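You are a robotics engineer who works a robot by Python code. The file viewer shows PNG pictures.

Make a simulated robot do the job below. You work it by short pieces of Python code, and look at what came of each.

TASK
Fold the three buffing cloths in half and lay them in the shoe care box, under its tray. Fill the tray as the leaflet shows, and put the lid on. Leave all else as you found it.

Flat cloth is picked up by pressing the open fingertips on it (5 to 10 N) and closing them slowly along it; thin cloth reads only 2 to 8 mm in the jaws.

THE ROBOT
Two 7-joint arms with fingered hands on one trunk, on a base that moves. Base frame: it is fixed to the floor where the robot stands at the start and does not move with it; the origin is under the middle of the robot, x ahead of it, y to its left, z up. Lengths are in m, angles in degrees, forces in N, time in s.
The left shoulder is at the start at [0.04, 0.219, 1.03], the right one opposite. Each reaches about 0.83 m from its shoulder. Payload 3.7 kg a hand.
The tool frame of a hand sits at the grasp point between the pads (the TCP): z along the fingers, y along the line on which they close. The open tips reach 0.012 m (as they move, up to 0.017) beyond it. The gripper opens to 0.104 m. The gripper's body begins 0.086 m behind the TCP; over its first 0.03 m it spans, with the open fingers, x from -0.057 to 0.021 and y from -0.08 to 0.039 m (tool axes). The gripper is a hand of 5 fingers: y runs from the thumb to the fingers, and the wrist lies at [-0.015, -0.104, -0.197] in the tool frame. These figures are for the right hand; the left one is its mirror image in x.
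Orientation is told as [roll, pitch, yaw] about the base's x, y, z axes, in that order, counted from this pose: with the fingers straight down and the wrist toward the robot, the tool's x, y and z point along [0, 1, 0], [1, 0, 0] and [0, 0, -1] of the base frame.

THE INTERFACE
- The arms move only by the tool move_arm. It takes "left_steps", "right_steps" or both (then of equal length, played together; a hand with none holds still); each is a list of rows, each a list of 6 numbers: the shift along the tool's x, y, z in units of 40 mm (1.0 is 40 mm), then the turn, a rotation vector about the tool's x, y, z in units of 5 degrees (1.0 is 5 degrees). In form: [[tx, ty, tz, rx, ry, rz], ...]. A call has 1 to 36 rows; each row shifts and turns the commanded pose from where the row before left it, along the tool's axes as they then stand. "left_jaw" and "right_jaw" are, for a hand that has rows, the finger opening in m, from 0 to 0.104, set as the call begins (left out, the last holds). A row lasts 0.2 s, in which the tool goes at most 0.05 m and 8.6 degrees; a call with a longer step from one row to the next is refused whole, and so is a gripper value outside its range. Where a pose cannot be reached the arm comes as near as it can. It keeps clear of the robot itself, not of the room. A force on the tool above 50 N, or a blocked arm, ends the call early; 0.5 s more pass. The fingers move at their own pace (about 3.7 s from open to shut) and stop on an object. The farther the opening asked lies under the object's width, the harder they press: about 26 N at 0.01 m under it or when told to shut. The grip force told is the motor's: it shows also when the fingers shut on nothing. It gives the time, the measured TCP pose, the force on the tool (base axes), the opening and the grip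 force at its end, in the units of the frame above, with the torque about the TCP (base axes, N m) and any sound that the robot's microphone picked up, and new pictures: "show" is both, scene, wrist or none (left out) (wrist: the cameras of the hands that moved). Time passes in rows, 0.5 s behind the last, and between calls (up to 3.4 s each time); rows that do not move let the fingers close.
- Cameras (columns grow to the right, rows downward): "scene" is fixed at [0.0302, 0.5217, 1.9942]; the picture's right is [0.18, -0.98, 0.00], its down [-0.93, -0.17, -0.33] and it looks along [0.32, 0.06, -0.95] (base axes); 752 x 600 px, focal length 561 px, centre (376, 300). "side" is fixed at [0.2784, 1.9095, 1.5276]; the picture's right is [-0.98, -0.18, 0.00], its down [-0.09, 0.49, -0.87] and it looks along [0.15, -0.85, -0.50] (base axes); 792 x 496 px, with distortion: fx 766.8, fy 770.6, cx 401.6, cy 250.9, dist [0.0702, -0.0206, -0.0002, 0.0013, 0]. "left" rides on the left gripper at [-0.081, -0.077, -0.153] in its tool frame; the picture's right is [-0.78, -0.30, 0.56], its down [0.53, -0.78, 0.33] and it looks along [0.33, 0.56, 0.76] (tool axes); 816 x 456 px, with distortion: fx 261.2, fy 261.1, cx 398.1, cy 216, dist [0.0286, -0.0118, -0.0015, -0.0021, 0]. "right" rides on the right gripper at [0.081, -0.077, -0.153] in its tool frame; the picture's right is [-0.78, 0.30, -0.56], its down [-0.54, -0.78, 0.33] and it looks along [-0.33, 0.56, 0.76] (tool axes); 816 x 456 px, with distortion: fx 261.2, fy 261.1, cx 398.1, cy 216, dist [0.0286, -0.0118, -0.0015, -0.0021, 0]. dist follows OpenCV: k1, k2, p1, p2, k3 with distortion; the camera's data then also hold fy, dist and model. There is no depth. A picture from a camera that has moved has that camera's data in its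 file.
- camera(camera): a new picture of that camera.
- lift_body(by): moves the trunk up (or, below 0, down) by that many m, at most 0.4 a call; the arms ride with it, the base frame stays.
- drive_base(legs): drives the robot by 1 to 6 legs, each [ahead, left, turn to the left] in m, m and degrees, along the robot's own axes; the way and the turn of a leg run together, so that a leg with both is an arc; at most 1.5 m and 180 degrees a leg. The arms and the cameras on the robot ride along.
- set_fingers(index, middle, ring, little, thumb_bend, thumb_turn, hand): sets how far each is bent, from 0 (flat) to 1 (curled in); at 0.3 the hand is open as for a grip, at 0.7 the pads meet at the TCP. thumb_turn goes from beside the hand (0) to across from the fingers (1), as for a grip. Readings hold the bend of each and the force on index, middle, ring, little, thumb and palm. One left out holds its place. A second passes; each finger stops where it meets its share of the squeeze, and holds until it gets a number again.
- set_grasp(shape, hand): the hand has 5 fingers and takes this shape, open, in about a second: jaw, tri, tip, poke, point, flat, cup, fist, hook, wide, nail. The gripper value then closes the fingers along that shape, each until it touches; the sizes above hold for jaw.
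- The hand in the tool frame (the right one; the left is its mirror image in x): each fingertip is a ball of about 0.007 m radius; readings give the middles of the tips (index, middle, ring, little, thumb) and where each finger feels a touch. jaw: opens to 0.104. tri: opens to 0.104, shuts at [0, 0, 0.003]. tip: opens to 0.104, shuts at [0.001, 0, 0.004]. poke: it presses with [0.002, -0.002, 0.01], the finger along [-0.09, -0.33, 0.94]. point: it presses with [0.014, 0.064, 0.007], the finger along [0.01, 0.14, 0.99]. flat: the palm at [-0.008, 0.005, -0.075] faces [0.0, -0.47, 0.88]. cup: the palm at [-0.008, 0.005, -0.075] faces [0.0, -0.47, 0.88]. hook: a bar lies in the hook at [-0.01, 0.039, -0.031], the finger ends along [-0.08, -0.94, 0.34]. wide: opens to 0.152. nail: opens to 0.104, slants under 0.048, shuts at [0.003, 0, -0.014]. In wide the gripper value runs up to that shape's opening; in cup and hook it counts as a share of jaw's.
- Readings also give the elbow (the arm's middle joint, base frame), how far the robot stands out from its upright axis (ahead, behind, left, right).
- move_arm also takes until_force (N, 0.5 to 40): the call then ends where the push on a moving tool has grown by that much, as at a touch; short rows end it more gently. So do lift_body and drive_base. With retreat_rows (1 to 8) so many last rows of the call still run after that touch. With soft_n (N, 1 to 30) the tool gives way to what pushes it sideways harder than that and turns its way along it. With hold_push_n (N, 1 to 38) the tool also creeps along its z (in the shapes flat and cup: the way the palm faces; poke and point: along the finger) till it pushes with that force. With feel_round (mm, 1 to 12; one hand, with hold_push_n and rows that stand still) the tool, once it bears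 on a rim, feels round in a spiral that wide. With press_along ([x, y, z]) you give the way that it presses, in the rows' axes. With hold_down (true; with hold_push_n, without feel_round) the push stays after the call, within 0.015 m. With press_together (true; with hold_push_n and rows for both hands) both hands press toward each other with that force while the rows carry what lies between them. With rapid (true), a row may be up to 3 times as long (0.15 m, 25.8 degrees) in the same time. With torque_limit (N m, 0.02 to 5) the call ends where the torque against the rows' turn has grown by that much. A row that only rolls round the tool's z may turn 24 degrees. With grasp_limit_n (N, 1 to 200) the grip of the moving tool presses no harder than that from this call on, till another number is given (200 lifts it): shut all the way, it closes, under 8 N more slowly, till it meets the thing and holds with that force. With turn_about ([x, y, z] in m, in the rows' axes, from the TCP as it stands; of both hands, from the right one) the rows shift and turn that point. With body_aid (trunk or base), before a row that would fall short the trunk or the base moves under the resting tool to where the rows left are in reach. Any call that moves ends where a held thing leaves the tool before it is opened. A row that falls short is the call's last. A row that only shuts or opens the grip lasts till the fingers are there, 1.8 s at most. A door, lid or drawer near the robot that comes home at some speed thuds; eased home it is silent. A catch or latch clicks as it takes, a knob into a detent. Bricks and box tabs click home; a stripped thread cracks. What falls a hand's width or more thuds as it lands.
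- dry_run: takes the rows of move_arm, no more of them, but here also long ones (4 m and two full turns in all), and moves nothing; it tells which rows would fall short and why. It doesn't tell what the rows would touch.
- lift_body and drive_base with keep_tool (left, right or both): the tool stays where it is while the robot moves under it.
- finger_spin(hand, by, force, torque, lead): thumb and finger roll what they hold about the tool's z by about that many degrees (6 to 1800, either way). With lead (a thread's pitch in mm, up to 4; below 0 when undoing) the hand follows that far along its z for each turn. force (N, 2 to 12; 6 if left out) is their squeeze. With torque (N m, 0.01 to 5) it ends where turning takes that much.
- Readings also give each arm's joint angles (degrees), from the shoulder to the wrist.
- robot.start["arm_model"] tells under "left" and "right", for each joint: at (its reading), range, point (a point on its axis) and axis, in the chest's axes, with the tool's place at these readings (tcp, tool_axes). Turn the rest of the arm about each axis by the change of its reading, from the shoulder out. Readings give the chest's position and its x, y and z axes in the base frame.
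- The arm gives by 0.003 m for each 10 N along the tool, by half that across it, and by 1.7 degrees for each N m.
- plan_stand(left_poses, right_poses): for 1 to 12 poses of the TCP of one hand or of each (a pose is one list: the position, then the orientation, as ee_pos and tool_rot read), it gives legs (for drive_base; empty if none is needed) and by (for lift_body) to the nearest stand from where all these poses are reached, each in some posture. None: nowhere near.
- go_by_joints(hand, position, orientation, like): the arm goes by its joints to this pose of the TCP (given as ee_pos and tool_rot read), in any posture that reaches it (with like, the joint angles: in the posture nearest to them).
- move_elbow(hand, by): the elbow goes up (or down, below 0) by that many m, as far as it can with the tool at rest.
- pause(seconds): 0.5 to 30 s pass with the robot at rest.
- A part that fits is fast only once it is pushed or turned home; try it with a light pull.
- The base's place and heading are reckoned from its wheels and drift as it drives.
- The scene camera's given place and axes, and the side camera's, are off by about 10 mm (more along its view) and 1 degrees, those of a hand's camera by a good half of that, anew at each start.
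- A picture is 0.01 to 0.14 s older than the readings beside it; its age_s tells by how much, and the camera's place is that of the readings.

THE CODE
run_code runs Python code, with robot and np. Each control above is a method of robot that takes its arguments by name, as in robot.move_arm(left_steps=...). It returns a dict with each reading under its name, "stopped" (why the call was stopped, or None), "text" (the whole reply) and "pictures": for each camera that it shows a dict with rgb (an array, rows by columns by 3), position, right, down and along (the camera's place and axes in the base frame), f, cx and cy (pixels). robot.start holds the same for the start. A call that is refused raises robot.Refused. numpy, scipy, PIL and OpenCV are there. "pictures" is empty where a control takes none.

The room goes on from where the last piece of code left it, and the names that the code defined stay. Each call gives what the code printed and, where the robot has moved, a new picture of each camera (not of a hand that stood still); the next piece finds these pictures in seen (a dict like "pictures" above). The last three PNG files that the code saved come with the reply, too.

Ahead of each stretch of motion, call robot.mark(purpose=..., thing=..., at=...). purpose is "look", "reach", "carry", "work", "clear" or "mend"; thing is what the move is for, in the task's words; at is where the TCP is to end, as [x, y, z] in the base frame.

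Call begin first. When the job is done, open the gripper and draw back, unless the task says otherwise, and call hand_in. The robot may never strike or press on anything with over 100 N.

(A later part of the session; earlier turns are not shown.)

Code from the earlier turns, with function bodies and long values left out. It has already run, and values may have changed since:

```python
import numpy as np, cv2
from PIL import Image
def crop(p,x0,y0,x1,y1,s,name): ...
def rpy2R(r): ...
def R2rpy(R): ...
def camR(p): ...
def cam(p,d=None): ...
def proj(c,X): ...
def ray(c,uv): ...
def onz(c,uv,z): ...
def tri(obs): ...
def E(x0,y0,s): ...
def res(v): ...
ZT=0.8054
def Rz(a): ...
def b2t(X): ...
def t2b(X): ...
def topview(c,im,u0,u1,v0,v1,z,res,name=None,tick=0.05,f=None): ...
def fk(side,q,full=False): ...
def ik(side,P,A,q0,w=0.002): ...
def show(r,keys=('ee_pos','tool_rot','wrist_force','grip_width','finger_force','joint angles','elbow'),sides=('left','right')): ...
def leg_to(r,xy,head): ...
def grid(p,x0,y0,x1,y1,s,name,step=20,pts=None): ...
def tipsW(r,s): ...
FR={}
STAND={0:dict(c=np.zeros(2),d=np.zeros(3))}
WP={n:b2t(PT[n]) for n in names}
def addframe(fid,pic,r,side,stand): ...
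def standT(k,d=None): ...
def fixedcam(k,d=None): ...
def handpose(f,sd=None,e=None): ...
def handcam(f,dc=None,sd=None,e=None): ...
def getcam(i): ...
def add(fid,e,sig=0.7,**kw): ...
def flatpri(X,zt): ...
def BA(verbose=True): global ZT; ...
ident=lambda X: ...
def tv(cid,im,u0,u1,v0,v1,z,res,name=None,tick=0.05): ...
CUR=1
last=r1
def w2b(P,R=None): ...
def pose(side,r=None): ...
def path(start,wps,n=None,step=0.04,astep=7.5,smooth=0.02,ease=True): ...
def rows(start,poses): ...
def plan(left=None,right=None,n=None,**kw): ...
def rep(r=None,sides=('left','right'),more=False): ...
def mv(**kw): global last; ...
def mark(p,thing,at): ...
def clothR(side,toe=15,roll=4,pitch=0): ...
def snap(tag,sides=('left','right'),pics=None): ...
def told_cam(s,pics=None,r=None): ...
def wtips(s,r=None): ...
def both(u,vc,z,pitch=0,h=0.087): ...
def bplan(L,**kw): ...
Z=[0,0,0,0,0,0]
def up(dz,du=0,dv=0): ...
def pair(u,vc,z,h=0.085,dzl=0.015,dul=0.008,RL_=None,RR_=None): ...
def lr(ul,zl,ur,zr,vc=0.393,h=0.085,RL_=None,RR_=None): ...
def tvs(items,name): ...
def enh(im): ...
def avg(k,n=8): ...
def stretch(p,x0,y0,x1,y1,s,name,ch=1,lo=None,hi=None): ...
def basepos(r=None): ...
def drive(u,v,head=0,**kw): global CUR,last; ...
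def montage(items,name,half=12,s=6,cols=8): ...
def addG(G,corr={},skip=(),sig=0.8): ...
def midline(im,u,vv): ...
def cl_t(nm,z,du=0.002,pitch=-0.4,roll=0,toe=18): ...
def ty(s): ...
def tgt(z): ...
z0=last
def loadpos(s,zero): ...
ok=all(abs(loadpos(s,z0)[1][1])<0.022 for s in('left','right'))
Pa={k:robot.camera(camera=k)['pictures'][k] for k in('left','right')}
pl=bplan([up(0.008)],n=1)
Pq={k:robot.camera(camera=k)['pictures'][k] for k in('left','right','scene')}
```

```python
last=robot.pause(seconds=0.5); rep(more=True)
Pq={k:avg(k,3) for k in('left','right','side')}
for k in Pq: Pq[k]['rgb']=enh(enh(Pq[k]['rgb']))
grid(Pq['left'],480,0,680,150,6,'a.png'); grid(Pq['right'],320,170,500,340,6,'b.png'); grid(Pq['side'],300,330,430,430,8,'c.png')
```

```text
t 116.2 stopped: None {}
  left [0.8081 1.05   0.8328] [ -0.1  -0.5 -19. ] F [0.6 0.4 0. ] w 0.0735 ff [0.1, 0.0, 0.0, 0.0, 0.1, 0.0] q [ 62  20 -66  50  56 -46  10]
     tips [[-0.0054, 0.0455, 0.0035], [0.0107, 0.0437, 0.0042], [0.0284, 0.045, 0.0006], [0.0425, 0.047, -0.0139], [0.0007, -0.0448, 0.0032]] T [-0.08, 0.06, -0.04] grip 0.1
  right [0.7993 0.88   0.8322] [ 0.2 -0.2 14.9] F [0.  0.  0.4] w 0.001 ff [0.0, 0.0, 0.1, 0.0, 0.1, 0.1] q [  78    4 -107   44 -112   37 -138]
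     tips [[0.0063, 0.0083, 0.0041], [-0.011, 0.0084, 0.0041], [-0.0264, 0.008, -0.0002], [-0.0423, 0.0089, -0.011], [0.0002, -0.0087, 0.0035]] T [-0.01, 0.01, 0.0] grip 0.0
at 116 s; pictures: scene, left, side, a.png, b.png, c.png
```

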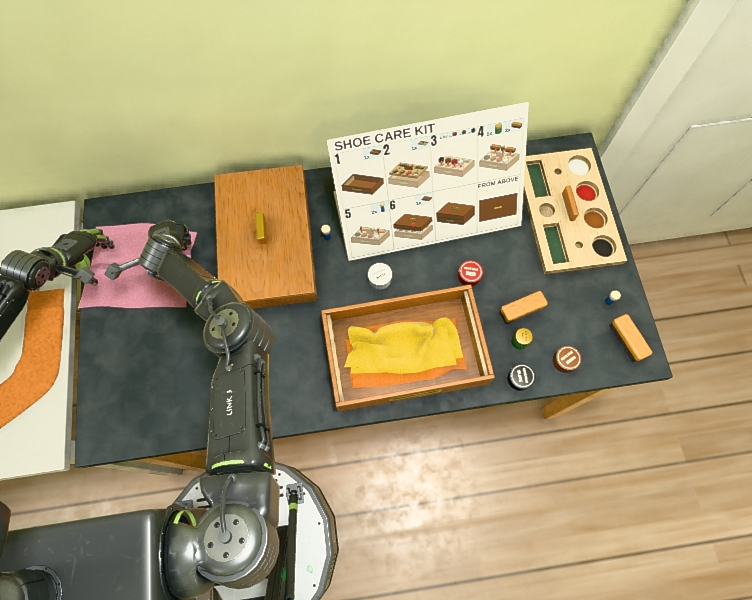

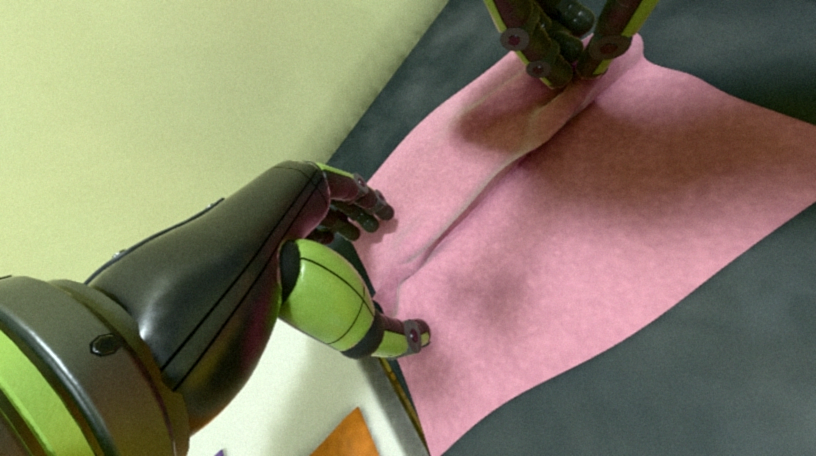

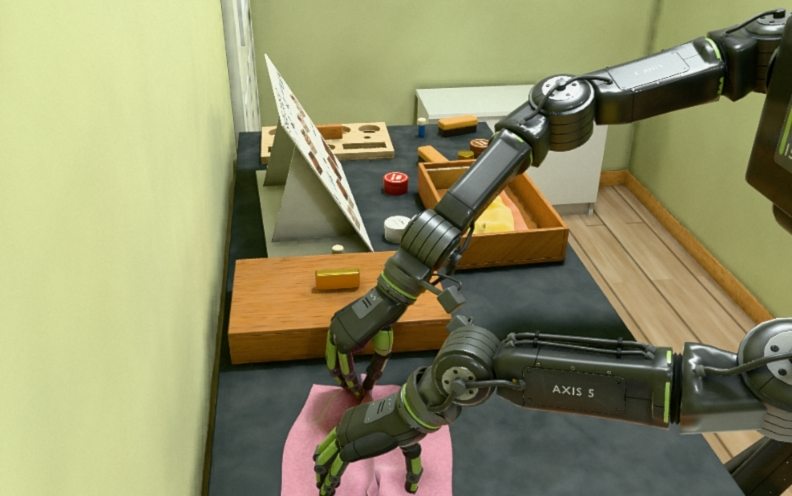

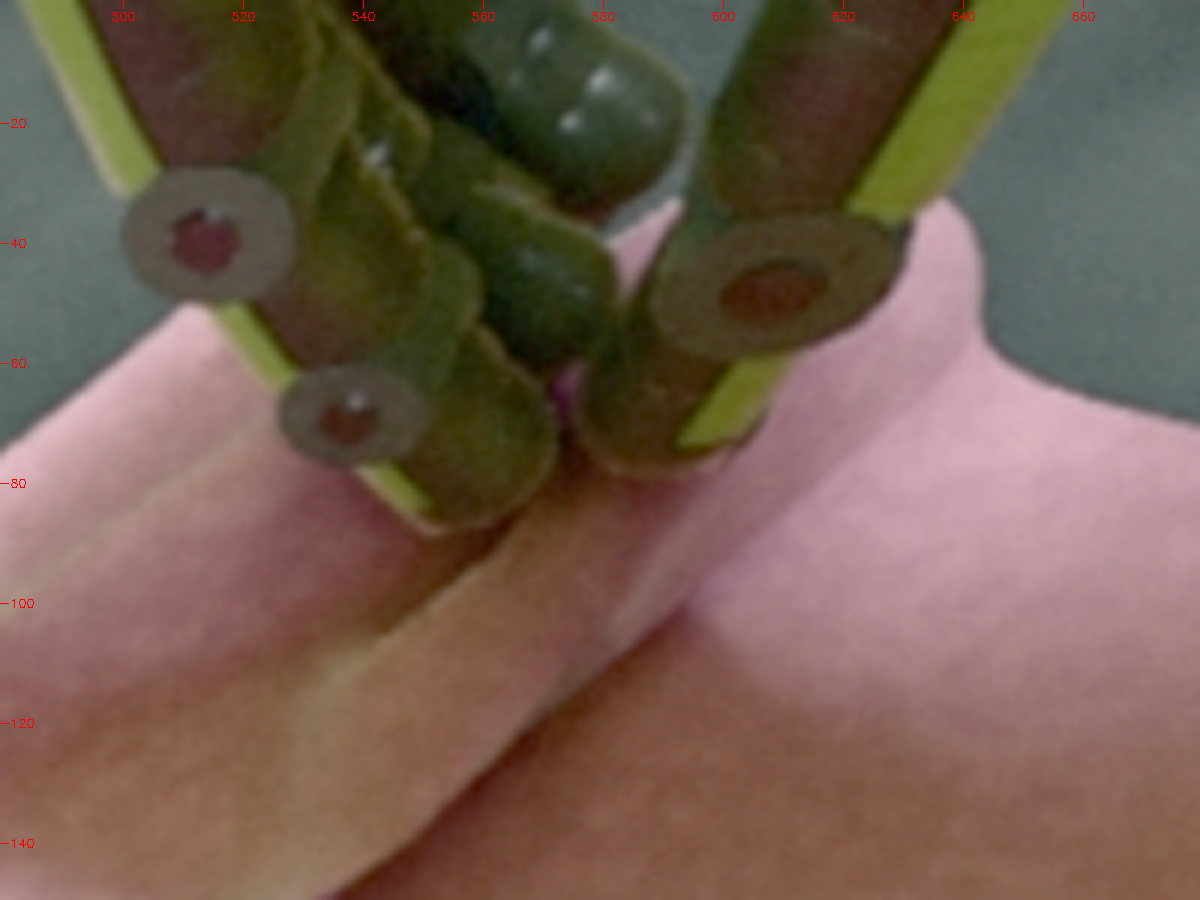

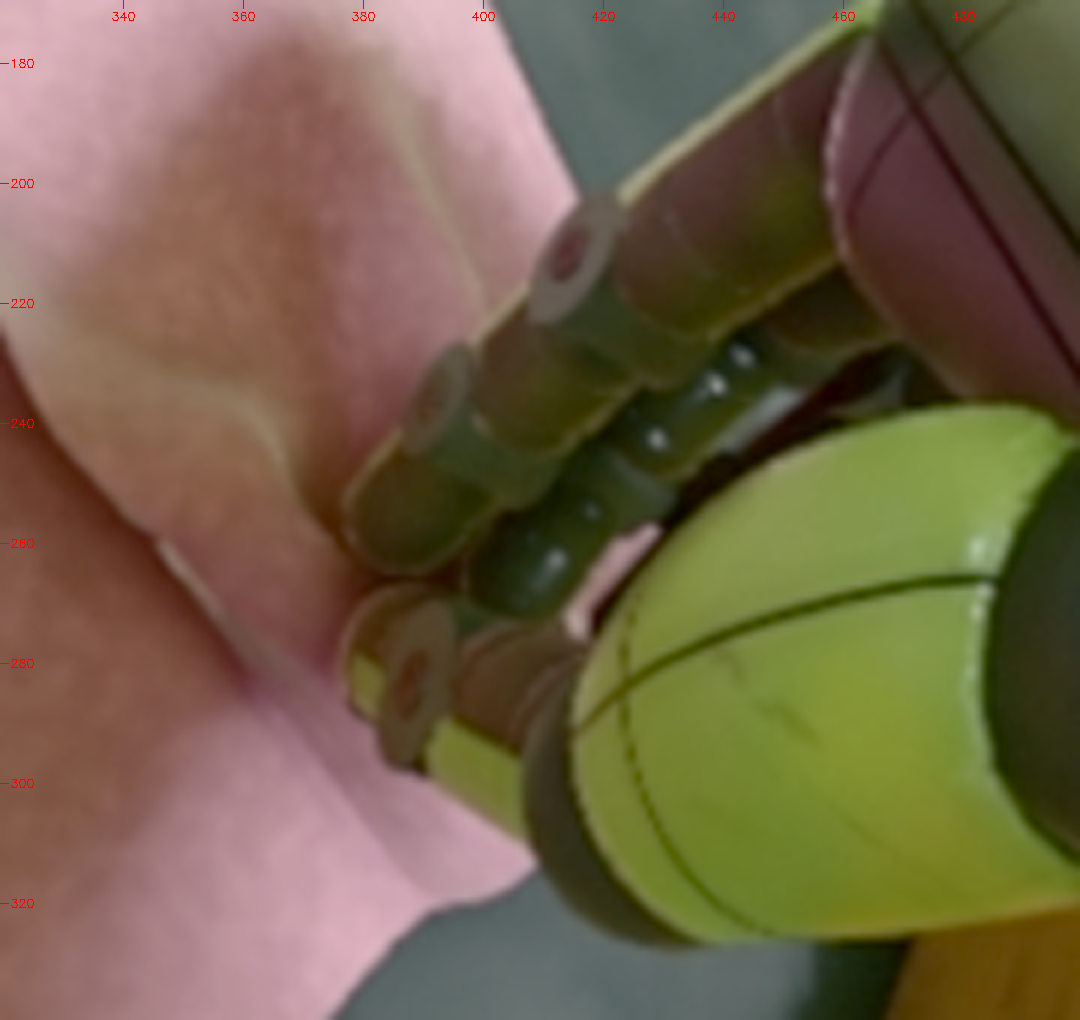

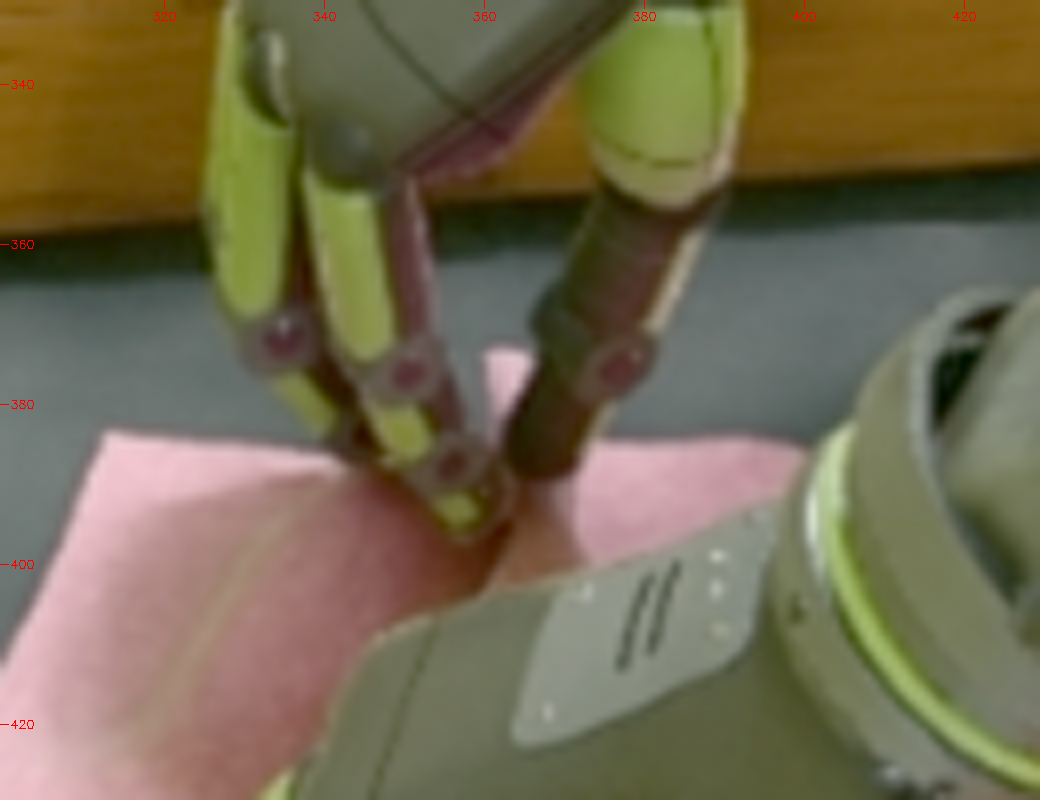

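```python
def tgt(z):
    return dict(left=(np.array([0.817,1.051,z]),Rz(-8)@clothR('left',toe=18,roll=0,pitch=-0.35)),right=(np.array([0.788,0.883,z]),Rz(-8)@clothR('right',toe=18,roll=0,pitch=0.5)))
pl=bplan([up(0.012),tgt(0.843)],n=8); d=robot.dry_run(**pl); print(d['text'].split('\n')[0])
mv(**pl,left_jaw=0.056,right_jaw=0.056); rep()
if not last['stopped']:
    mv(**bplan([tgt(ZT+0.026)],n=2)); z0=last
    mark('work','pink buffing cloth',tgt(ZT+0.012)['right'][0])
    pl=bplan([tgt(ZT+0.018)],n=1)
    mv(left_steps=pl['left_steps']+[Z]*5,right_steps=pl['right_steps']+[Z]*5,hold_push_n=7); rep(more=True)
    for s in('left','right'): print(s,loadpos(s,z0))
```

```text
every row is in reach
t 118.1 stopped: None {}
  left [0.8176 1.0513 0.843 ] [  0.2  -0.4 -25.8] F [-0.2 -0.2  0. ] w 0.0562 ff [0.1, 0.1, 0.0, 0.0, 0.0, 0.1] q [ 64  18 -64  44  64 -46  -5]
  right [0.7877 0.8834 0.8426] [ 0.3  0.5 10.2] F [0.  0.  0.1] w 0.0557 ff [0.0, 0.1, 0.0, 0.0, 0.1, 0.1] q [  80    6 -108   51 -117   42 -126]
t 120.7 stopped: None {}
  left [0.8179 1.0501 0.8167] [  0.1  -0.5 -26.1] F [-1.4  0.2  6.6] w 0.0559 ff [0.1, 0.0, 0.0, 0.0, 0.1, 0.0] q [ 63  15 -63  36  66 -43 -12]
     tips [[-0.0062, 0.0355, 0.0043], [0.0112, 0.0339, 0.004], [0.0284, 0.0348, -0.0007], [0.043, 0.0364, -0.0125], [0.0003, -0.0356, 0.0029]] T [0.05, -0.08, 0.0] grip 0.0
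  right [0.7887 0.8822 0.8139] [-0.2  0.2  9.6] F [-1.2 -0.8  8.2] w 0.0557 ff [0.0, 0.1, 0.1, 0.0, 0.1, 0.1] q [  76    2 -109   44 -117   39 -127]
     tips [[0.0063, 0.0348, 0.0041], [-0.011, 0.0339, 0.0045], [-0.0278, 0.0345, 0.0001], [-0.0429, 0.0367, -0.0122], [0.0001, -0.0364, 0.0033]] T [0.0, -0.23, -0.08] grip 0.0
left (array([-0.1, -1.5, -6.2]), array([0.005, 0.022]))
right (array([-0.9, -0.9, -8. ]), array([-0.008,  0.018]))
at 121 s; pictures: scene, right, left, side
```

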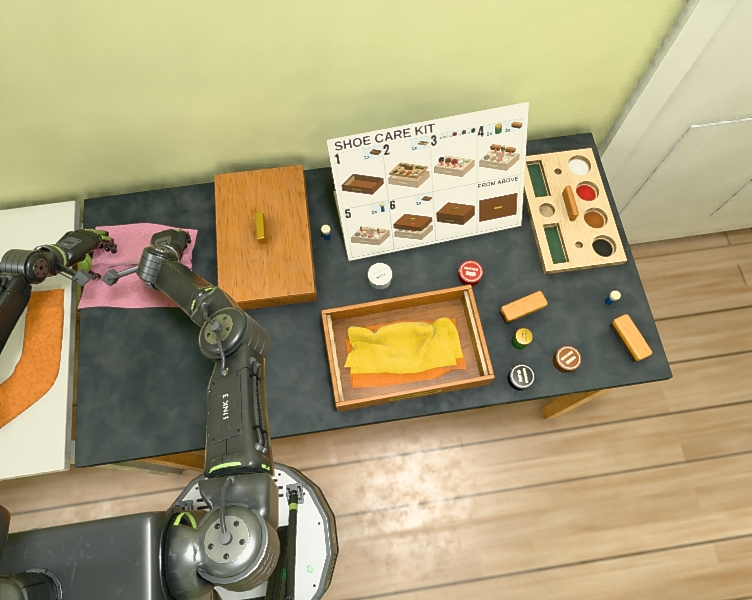

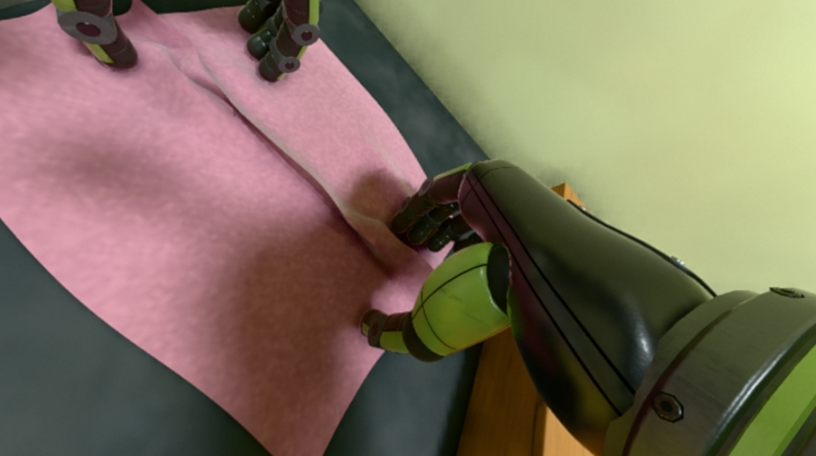

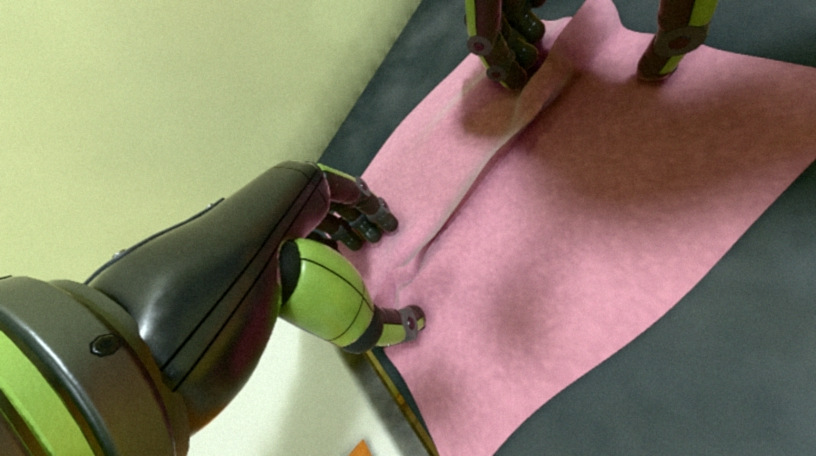

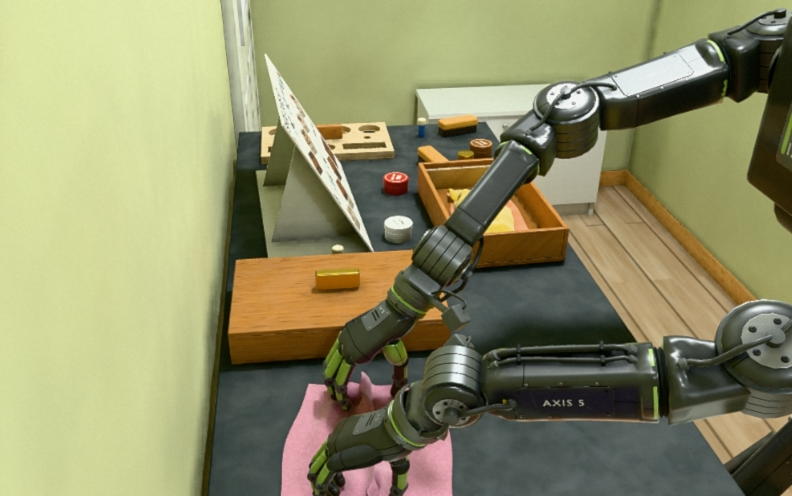

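```python
mv(left_steps=[[0,0,0,-0.35/5,0,0],Z],right_steps=[[0,0,0,-0.4/5,0,0],Z],hold_push_n=7)
for s in('left','right'): print(s,loadpos(s,z0))
for w in(0.04,0.024):
    mv(left_steps=[Z],right_steps=[Z],left_jaw=w,right_jaw=w,hold_push_n=7)
    print(w,last['time_s'],last['stopped'],[(ty(s),last[s+'_wrist_force'][2],last[s+'_finger_force'],last[s+'_ee_pos'][2]) for s in('left','right')])
```

```text
left (array([ 0.1, -2.2, -7.2]), array([-0.004, -0.008]))
right (array([-0.5, -1. , -7.8]), array([-0.007, -0.017]))
0.04 123.9 None [(array([ 0.013,  0.019,  0.011,  0.014, -0.016]), 7.9, 0.2, 0.8162), (array([ 0.014,  0.019,  0.012,  0.014, -0.014]), 8.8, 1.1, 0.8131)]
0.024 125.2 None [(array([ 0.019,  0.02 ,  0.019,  0.02 , -0.018]), 7.0, 0.0, 0.8164), (array([ 0.02 ,  0.019,  0.018,  0.02 , -0.018]), 7.6, 1.9, 0.8133)]
at 125 s; pictures: scene, right, left, side
```

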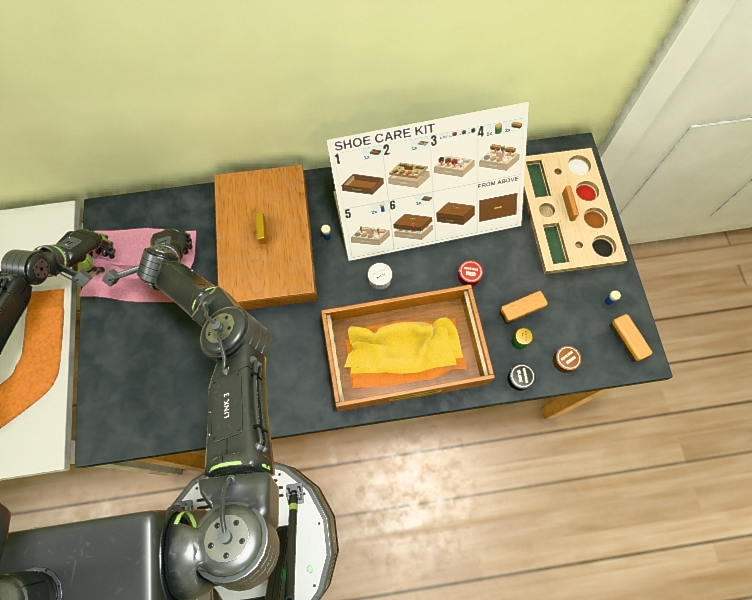

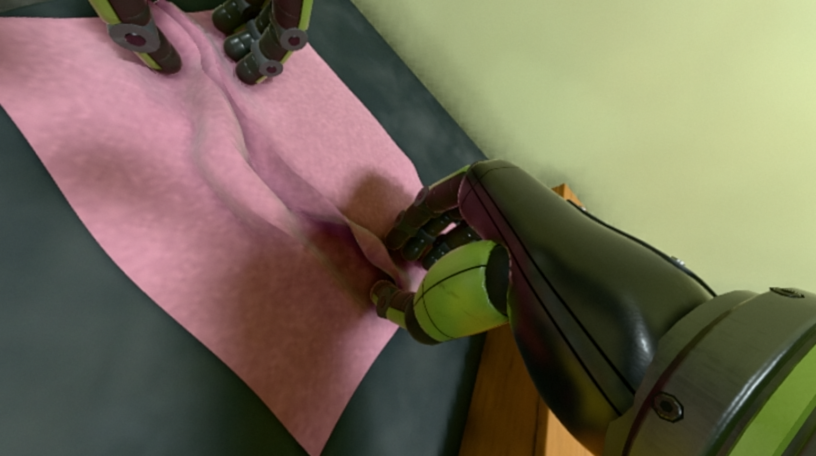

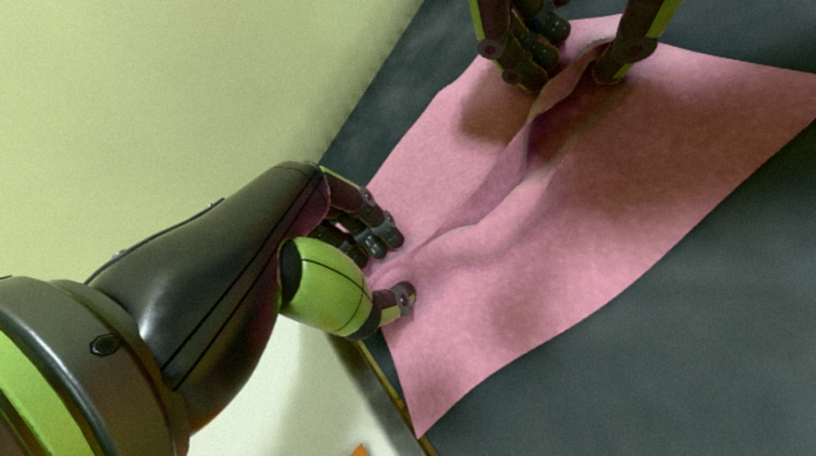

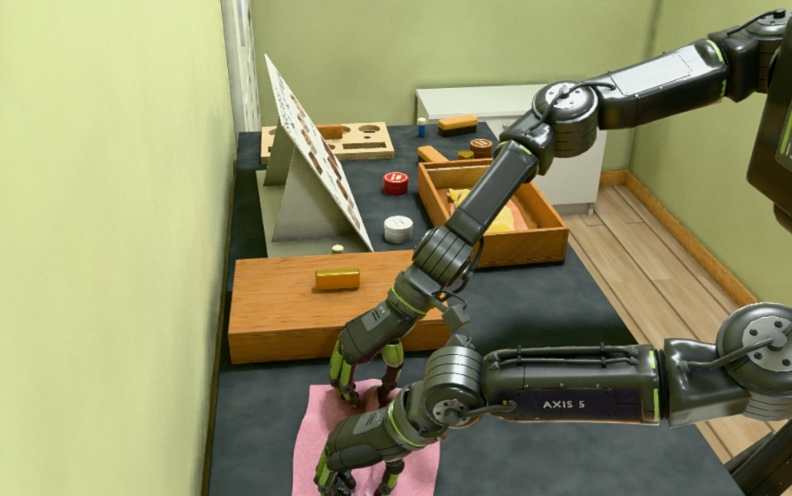

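```python
mv(left_steps=[Z]*3,right_steps=[Z]*3,left_jaw=0,right_jaw=0,hold_push_n=6,grasp_limit_n=16); rep(more=True)
if last['stopped'] or min(last['left_finger_force'],last['right_finger_force'])<10:
    mv(left_steps=[Z]*3,right_steps=[Z]*3,left_jaw=0,right_jaw=0,hold_push_n=5,grasp_limit_n=16); rep(more=True)
mv(**bplan([dict(left=(pose('left')[0]+[0,-0.002,0.035],None),right=(pose('right')[0]+[0,0.001,0.035],None))],step=0.01)); rep(more=True)
```

```text
t 126.7 stopped: None {}
  left [0.8192 1.0487 0.8162] [ -0.1  -1.1 -26.1] F [ 2.6 -2.2  6.4] w 0.013 ff [0.1, 0.0, 0.0, 0.0, 0.1, 0.0] q [ 62  15 -62  38  66 -42 -11]
     tips [[-0.0057, 0.0134, 0.0031], [0.0108, 0.0125, 0.0024], [0.0282, 0.0093, 0.0011], [0.0431, 0.0109, -0.0132], [-0.0012, -0.0029, -0.0011]] T [-0.01, -0.03, 0.02] grip 15.5
  right [0.7894 0.8834 0.8125] [ 0.1 -0.3  9.8] F [0.9 1.5 7.2] w 0.014 ff [0.3, 0.1, 0.0, 0.1, 0.0, 0.1] q [  76    3 -109   45 -118   38 -126]
     tips [[0.0058, 0.013, 0.0026], [-0.0113, 0.0119, 0.0023], [-0.0271, 0.0099, 0.0009], [-0.0431, 0.0114, -0.0125], [0.0013, -0.0021, -0.0004]] T [0.02, -0.11, -0.03] grip 15.8
t 128.3 stopped: None {}
  left [0.818  1.049  0.8469] [  0.1  -0.5 -26.1] F [ 0.3 -0.2  0.2] w 0.0069 ff [0.1, 0.1, 0.1, 0.1, 0.0, 0.0] q [ 64  18 -63  45  63 -47  -6]
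     tips [[-0.007, 0.0111, 0.004], [0.0113, 0.0118, 0.0039], [0.0281, 0.0049, 0.0013], [0.0428, 0.0085, -0.0123], [-0.002, -0.0028, -0.0002]] T [-0.03, 0.05, -0.02] grip 15.5
  right [0.7881 0.8839 0.8433] [-0.1  0.1  9.7] F [ 0.4  0.7 -0.2] w 0.0061 ff [0.0, 0.0, 0.0, 0.0, 0.0, 0.0] q [  80    5 -109   51 -118   42 -124]
     tips [[0.0074, 0.0146, 0.0044], [-0.0111, 0.0108, 0.0042], [-0.0267, 0.0057, 0.0014], [-0.0428, 0.008, -0.011], [0.002, -0.0028, 0.0007]] T [-0.05, 0.02, -0.03] grip 15.9
at 128 s; pictures: scene, right, left, side
```

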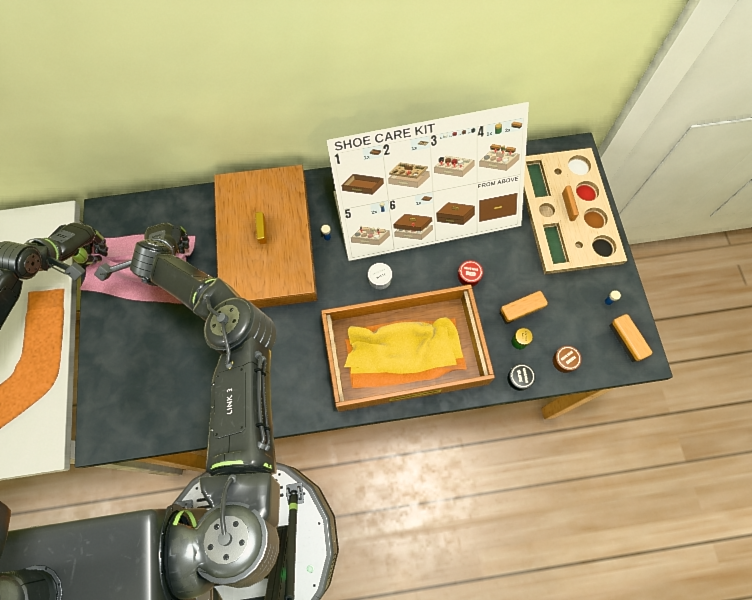

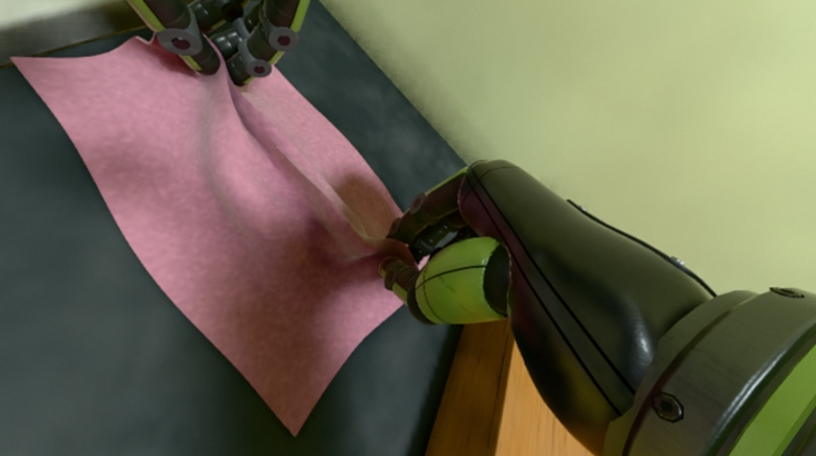

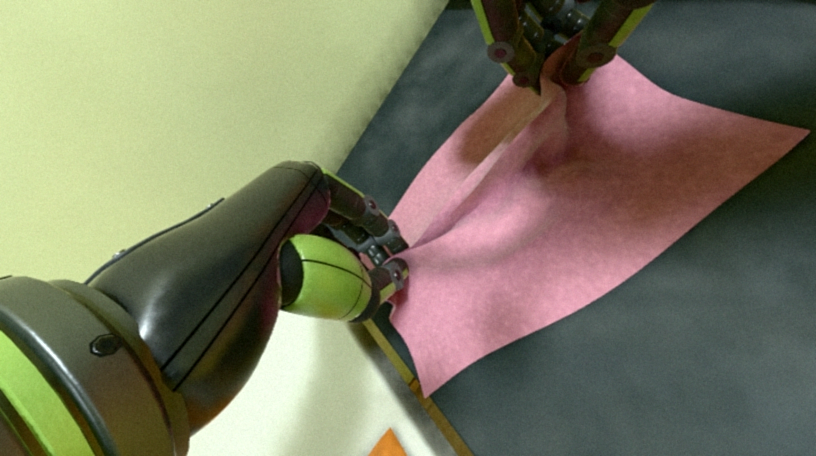

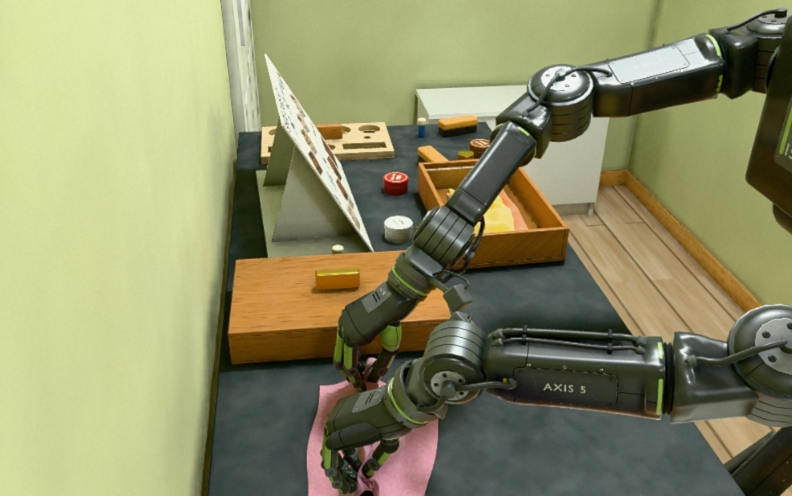

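```python
RL=Rz(2)@clothR('left',toe=18,roll=0); RR=Rz(2)@clothR('right',toe=18,roll=0); h=0.0825
w1=up(0.11,-0.01)
w2=lr(0.597,1.01,0.603,1.01,vc=0.965,h=h)
pl=bplan([w1,w2],step=0.025); d=robot.dry_run(**pl); print(d['text'].split('\n')[0])
if d['text'].startswith('every row'):
    mark('carry','pink buffing cloth',[0.48,0.305,0.85]); mv(**pl); rep()
    if not last['stopped']: drive(0.065,0.32); rep()
```

```text
every row is in reach
t 132.6 stopped: None {}
  left [0.5954 1.0475 1.0091] [  0.   -0.4 -15.8] F [0.3 0.1 0.2] w 0.0064 ff [0.0, 0.0, 0.0, 0.1, 0.1, 0.0] q [ 64  49 -60 123  52 -83  50]
  right [0.6028 0.8821 1.0094] [-0.2  0.  19.9] F [-0.3 -0.1  0.3] w 0.006 ff [0.0, 0.0, 0.1, 0.0, 0.0, 0.0] q [ 102   28 -104  113 -120   64 -105]
leg [-0.065 -0.578  0.   ] base (array([0.0611, 0.3243]), np.float64(-0.947695652135522))
t 136.8 stopped: None {}
  left [0.5286 0.4579 1.0096] [  0.   -0.4 -16.7] F [-0.  -0.4 -0.3] w 0.0064 ff [0.0, 0.0, 0.0, 0.0, 0.0, 0.0] q [ 64  49 -60 123  52 -84  50]
  right [0.5339 0.2929 1.0093] [-0.1  0.  19.1] F [-0.2  0.1 -0.2] w 0.006 ff [0.0, 0.0, 0.1, 0.1, 0.0, 0.1] q [ 102   28 -104  113 -120   64 -105]
at 137 s; pictures: scene, right, left, side
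```

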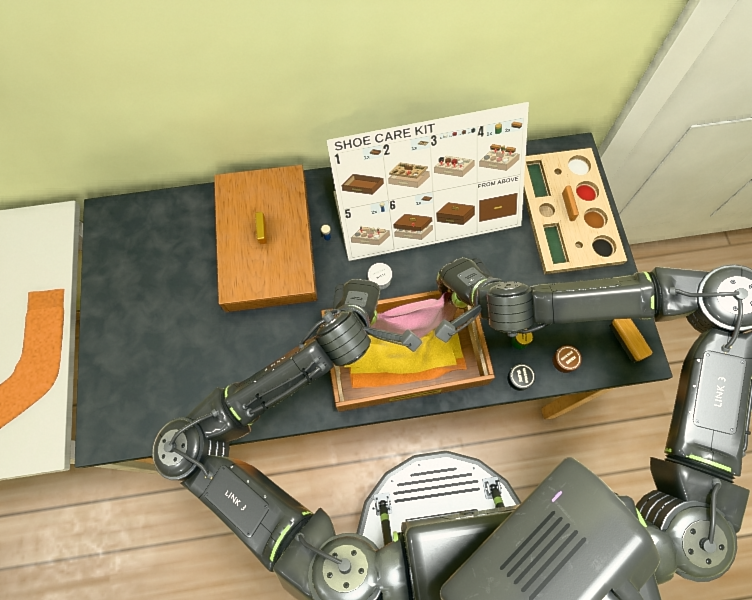

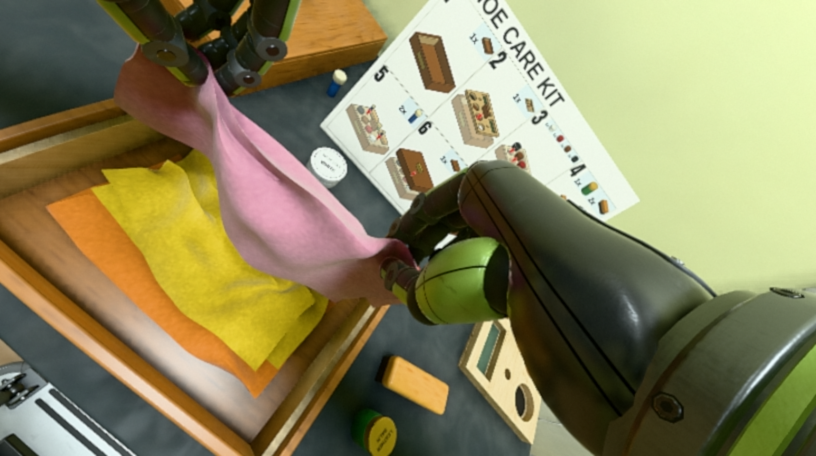

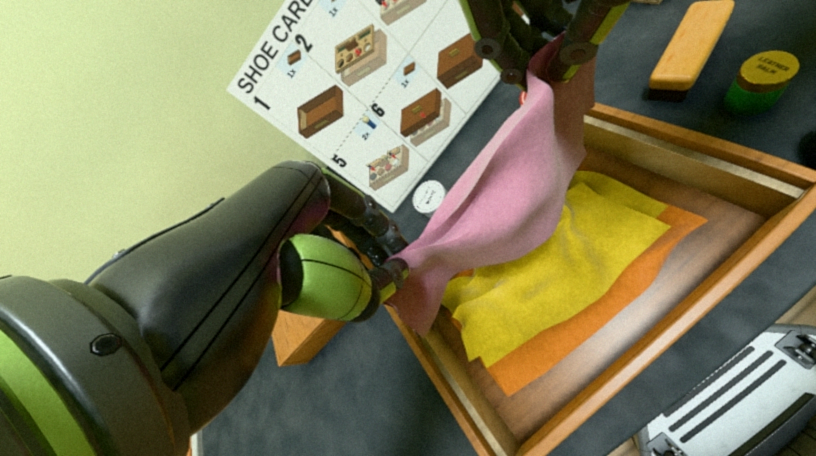

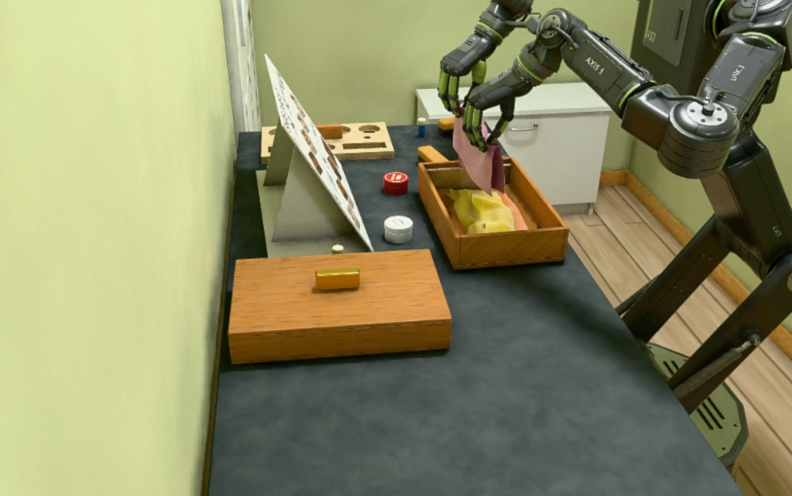

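```python
P14=dict(seen); r14=last; snap('14')
G={'R14':dict(d1=(341,75),lf_bl=(320,125),lf_tr=(639,201),lid_fr=(387,38),white=(329,163),tray_nr=(532,446),balm=(382,437)),'L14':dict(lf_tl=(226,89),lf_bl=(393,214),balm=(769,68),white=(428,196))}
montage([(FR[f]['pic']['rgb'],f+' '+n,uv) for f in G for n,uv in G[f].items()],'c.png',cols=11)
addG(G,sig=1.0); BA(False); print(ZT,STAND[CUR],FR['R14']['e'],FR['L14']['e']); rep()
print({(f,n):(proj(getcam(f),WP[n])[0]-uv).round(1) for f in G for n,uv in G[f].items()})
grid(P14['left'],370,20,640,350,3,'a.png'); grid(P14['side'],430,90,530,220,8,'b.png')
```

```text
0.8013670520678514 {'c': array([0.0586, 0.3273]), 'd': array([ 0.0055, -0.0003,  0.0165])} [ 0.0004  0.0003  0.0008 -0.0016 -0.0033  0.0017] [-0.0004 -0.0003 -0.0004 -0.0004  0.0005 -0.0016]
t 136.8 stopped: None {}
  left [0.5312 0.4624 1.0096] [ -0.   -0.4 -16.5] F [-0.  -0.4 -0.3] w 0.0064 ff [0.0, 0.0, 0.0, 0.0, 0.0, 0.0] q [ 64  49 -60 123  52 -84  50]
  right [0.537  0.2975 1.0093] [-0.1  0.  19.3] F [-0.2  0.1 -0.2] w 0.006 ff [0.0, 0.0, 0.1, 0.1, 0.0, 0.1] q [ 102   28 -104  113 -120   64 -105]
{('R14', 'd1'): array([-0.3, -0.1]), ('R14', 'lf_bl'): array([-0.4, -0.6]), ('R14', 'lf_tr'): array([ 0.1, -0. ]), ('R14', 'lid_fr'): array([0.7, 0.2]), ('R14', 'white'): array([0.2, 0.7]), ('R14', 'tray_nr'): array([ 0.6, -0.5]), ('R14', 'balm'): array([-0.4, -0. ]), ('L14', 'lf_tl'): array([0.1, 0.2]), ('L14', 'lf_bl'): array([-0.8, -1. ]), ('L14', 'balm'): array([0.1, 0.1]), ('L14', 'white'): array([0.6, 0.5])}
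at 137 s; pictures: c.png, a.png, b.png
```

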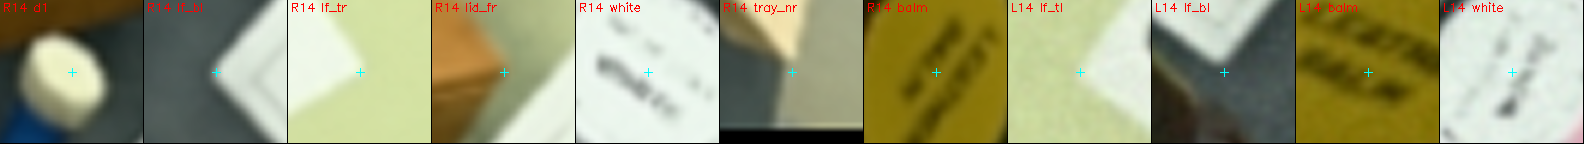

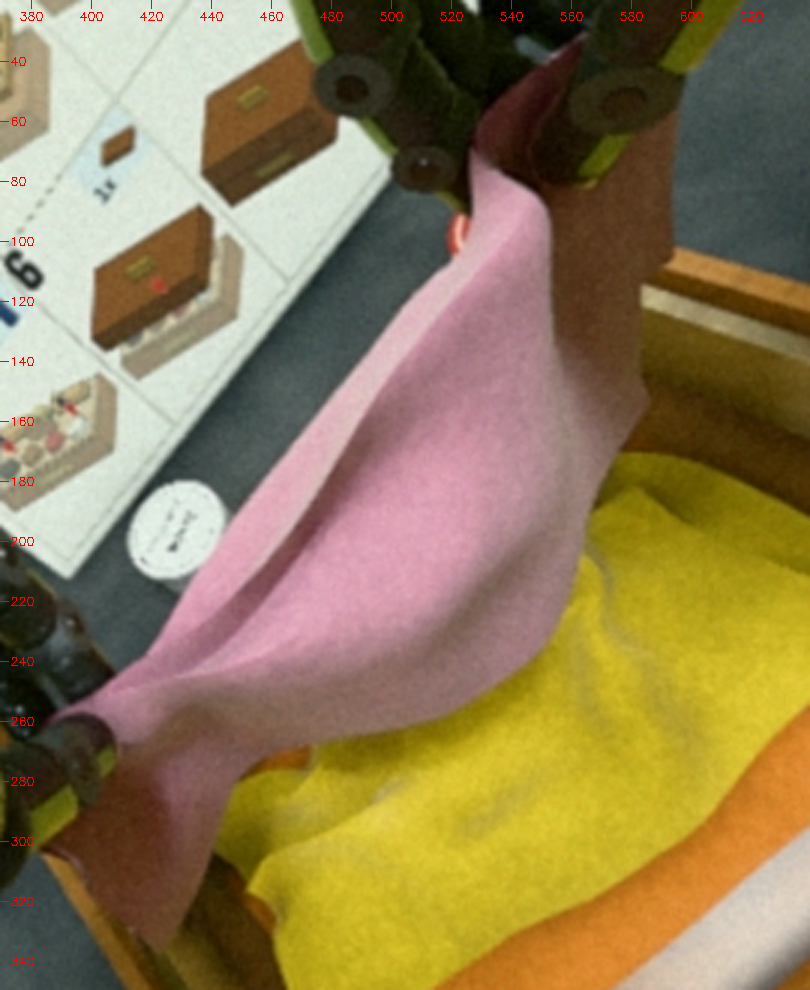

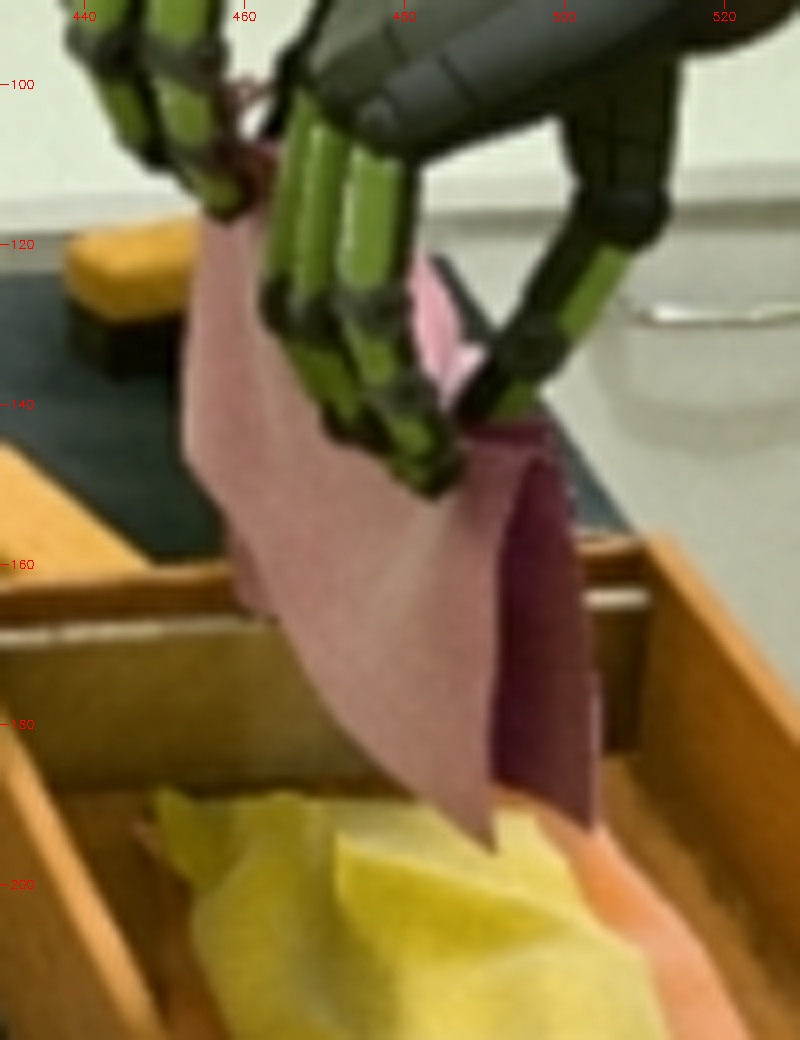

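```python
def lb(u,z,dur=0.007,**k): return lr(u,z,u+dur,z,vc=0.388,h=0.082,**k)
pl=bplan([lb(0.565,0.975),lb(0.576,0.937),lb(0.548,0.917),lb(0.476,0.848)],step=0.015,smooth=0.008)
d=robot.dry_run(**pl); print(len(pl['left_steps']),d['text'].split('\n')[0])
if d['text'].startswith('every row'):
    mv(**pl); rep()
```

```text
17 every row is in reach
t 141.4 stopped: None {}
  left [0.477  0.4704 0.8477] [  0.1  -0.1 -16. ] F [ 0.2 -0.1  0.5] w 0.0064 ff [0.0, 0.0, 0.0, 0.0, 0.0, 0.2] q [ 41  52 -69 125  25 -68  58]
  right [0.4833 0.3064 0.8485] [-0.2  0.1 20.1] F [-0.1  0.3  0.2] w 0.006 ff [0.1, 0.0, 0.0, 0.0, 0.0, 0.1] q [  81   24 -113  114 -150   64  -90]
at 142 s; pictures: scene, right, left, side
```

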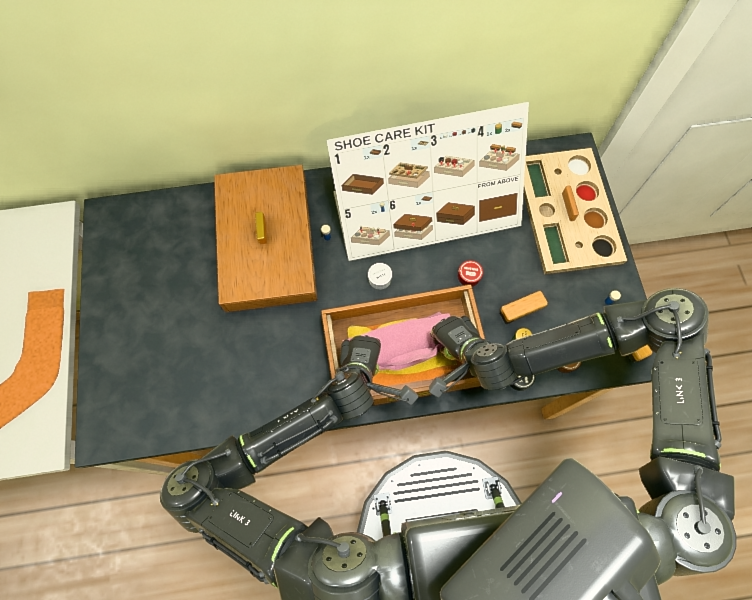

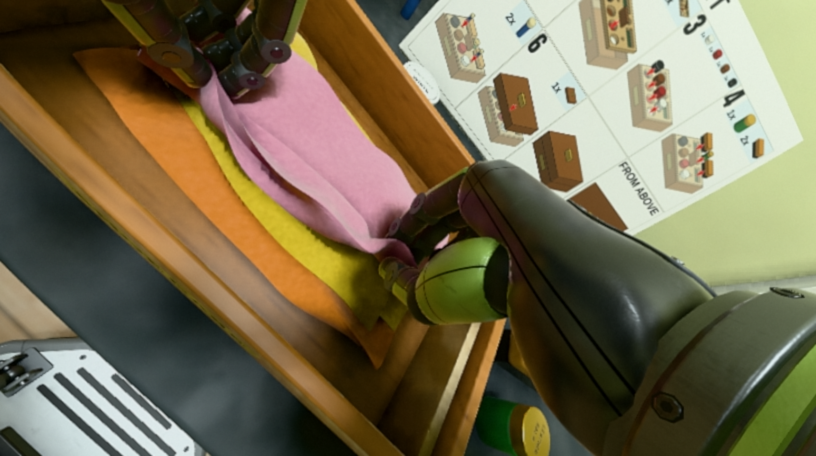

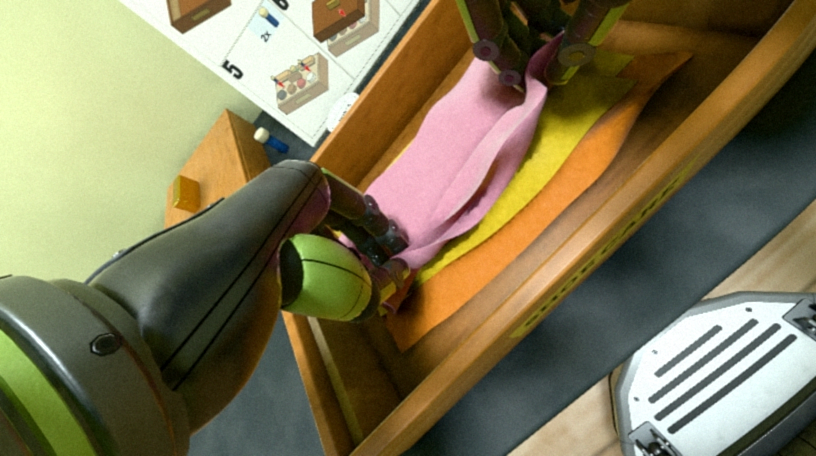

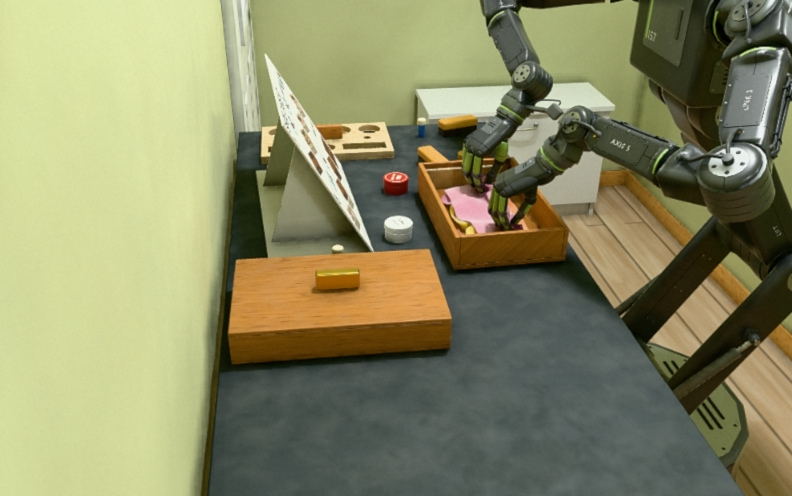

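```python
mark('clear','pink buffing cloth',[0.48,0.27,0.97])
mv(left_steps=[Z]*3,right_steps=[Z]*3,left_jaw=0.034,right_jaw=0.034); rep()
if not last['stopped']:
    pl=bplan([lb(0.46,0.853),lb(0.445,0.895),lr(0.49,0.97,0.49,0.97,vc=0.395,h=0.125)],step=0.02,smooth=0.005)
    mv(**pl); rep()
    Pq={k:robot.camera(camera=k)['pictures'][k] for k in('left','right')}
    tvs([(told_cam(s,Pq),Pq[s]['rgb'],0.40,0.61,0.22,0.56,0.83,0.0004) for s in('right','left')],'a.png')
```

```text
t 143.1 stopped: None {}
  left [0.477  0.4704 0.8477] [  0.1  -0.1 -16. ] F [ 0.2 -0.1  0.4] w 0.0329 ff [0.0, 0.0, 0.0, 0.1, 0.0, 0.1] q [ 41  52 -69 125  25 -68  58]
  right [0.4833 0.3064 0.8484] [-0.2  0.1 20.1] F [0.1 0.3 0.1] w 0.0343 ff [0.0, 0.0, 0.1, 0.0, 0.0, 0.0] q [  81   24 -113  114 -150   64  -90]
t 145.8 stopped: None {}
  left [0.4903 0.5202 0.9702] [  0.   -0.1 -16. ] F [0.3 0.1 0.6] w 0.0329 ff [0.0, 0.0, 0.1, 0.0, 0.0, 0.0] q [ 55  63 -59 131  50 -74  49]
  right [0.4903 0.2688 0.9698] [ 0.2 -0.1 20.2] F [0.1 0.2 0.2] w 0.0344 ff [0.0, 0.1, 0.0, 0.0, 0.1, 0.0] q [  97   34 -107  125 -130   66  -99]
at 146 s; pictures: scene, right, left, side, a.png
```

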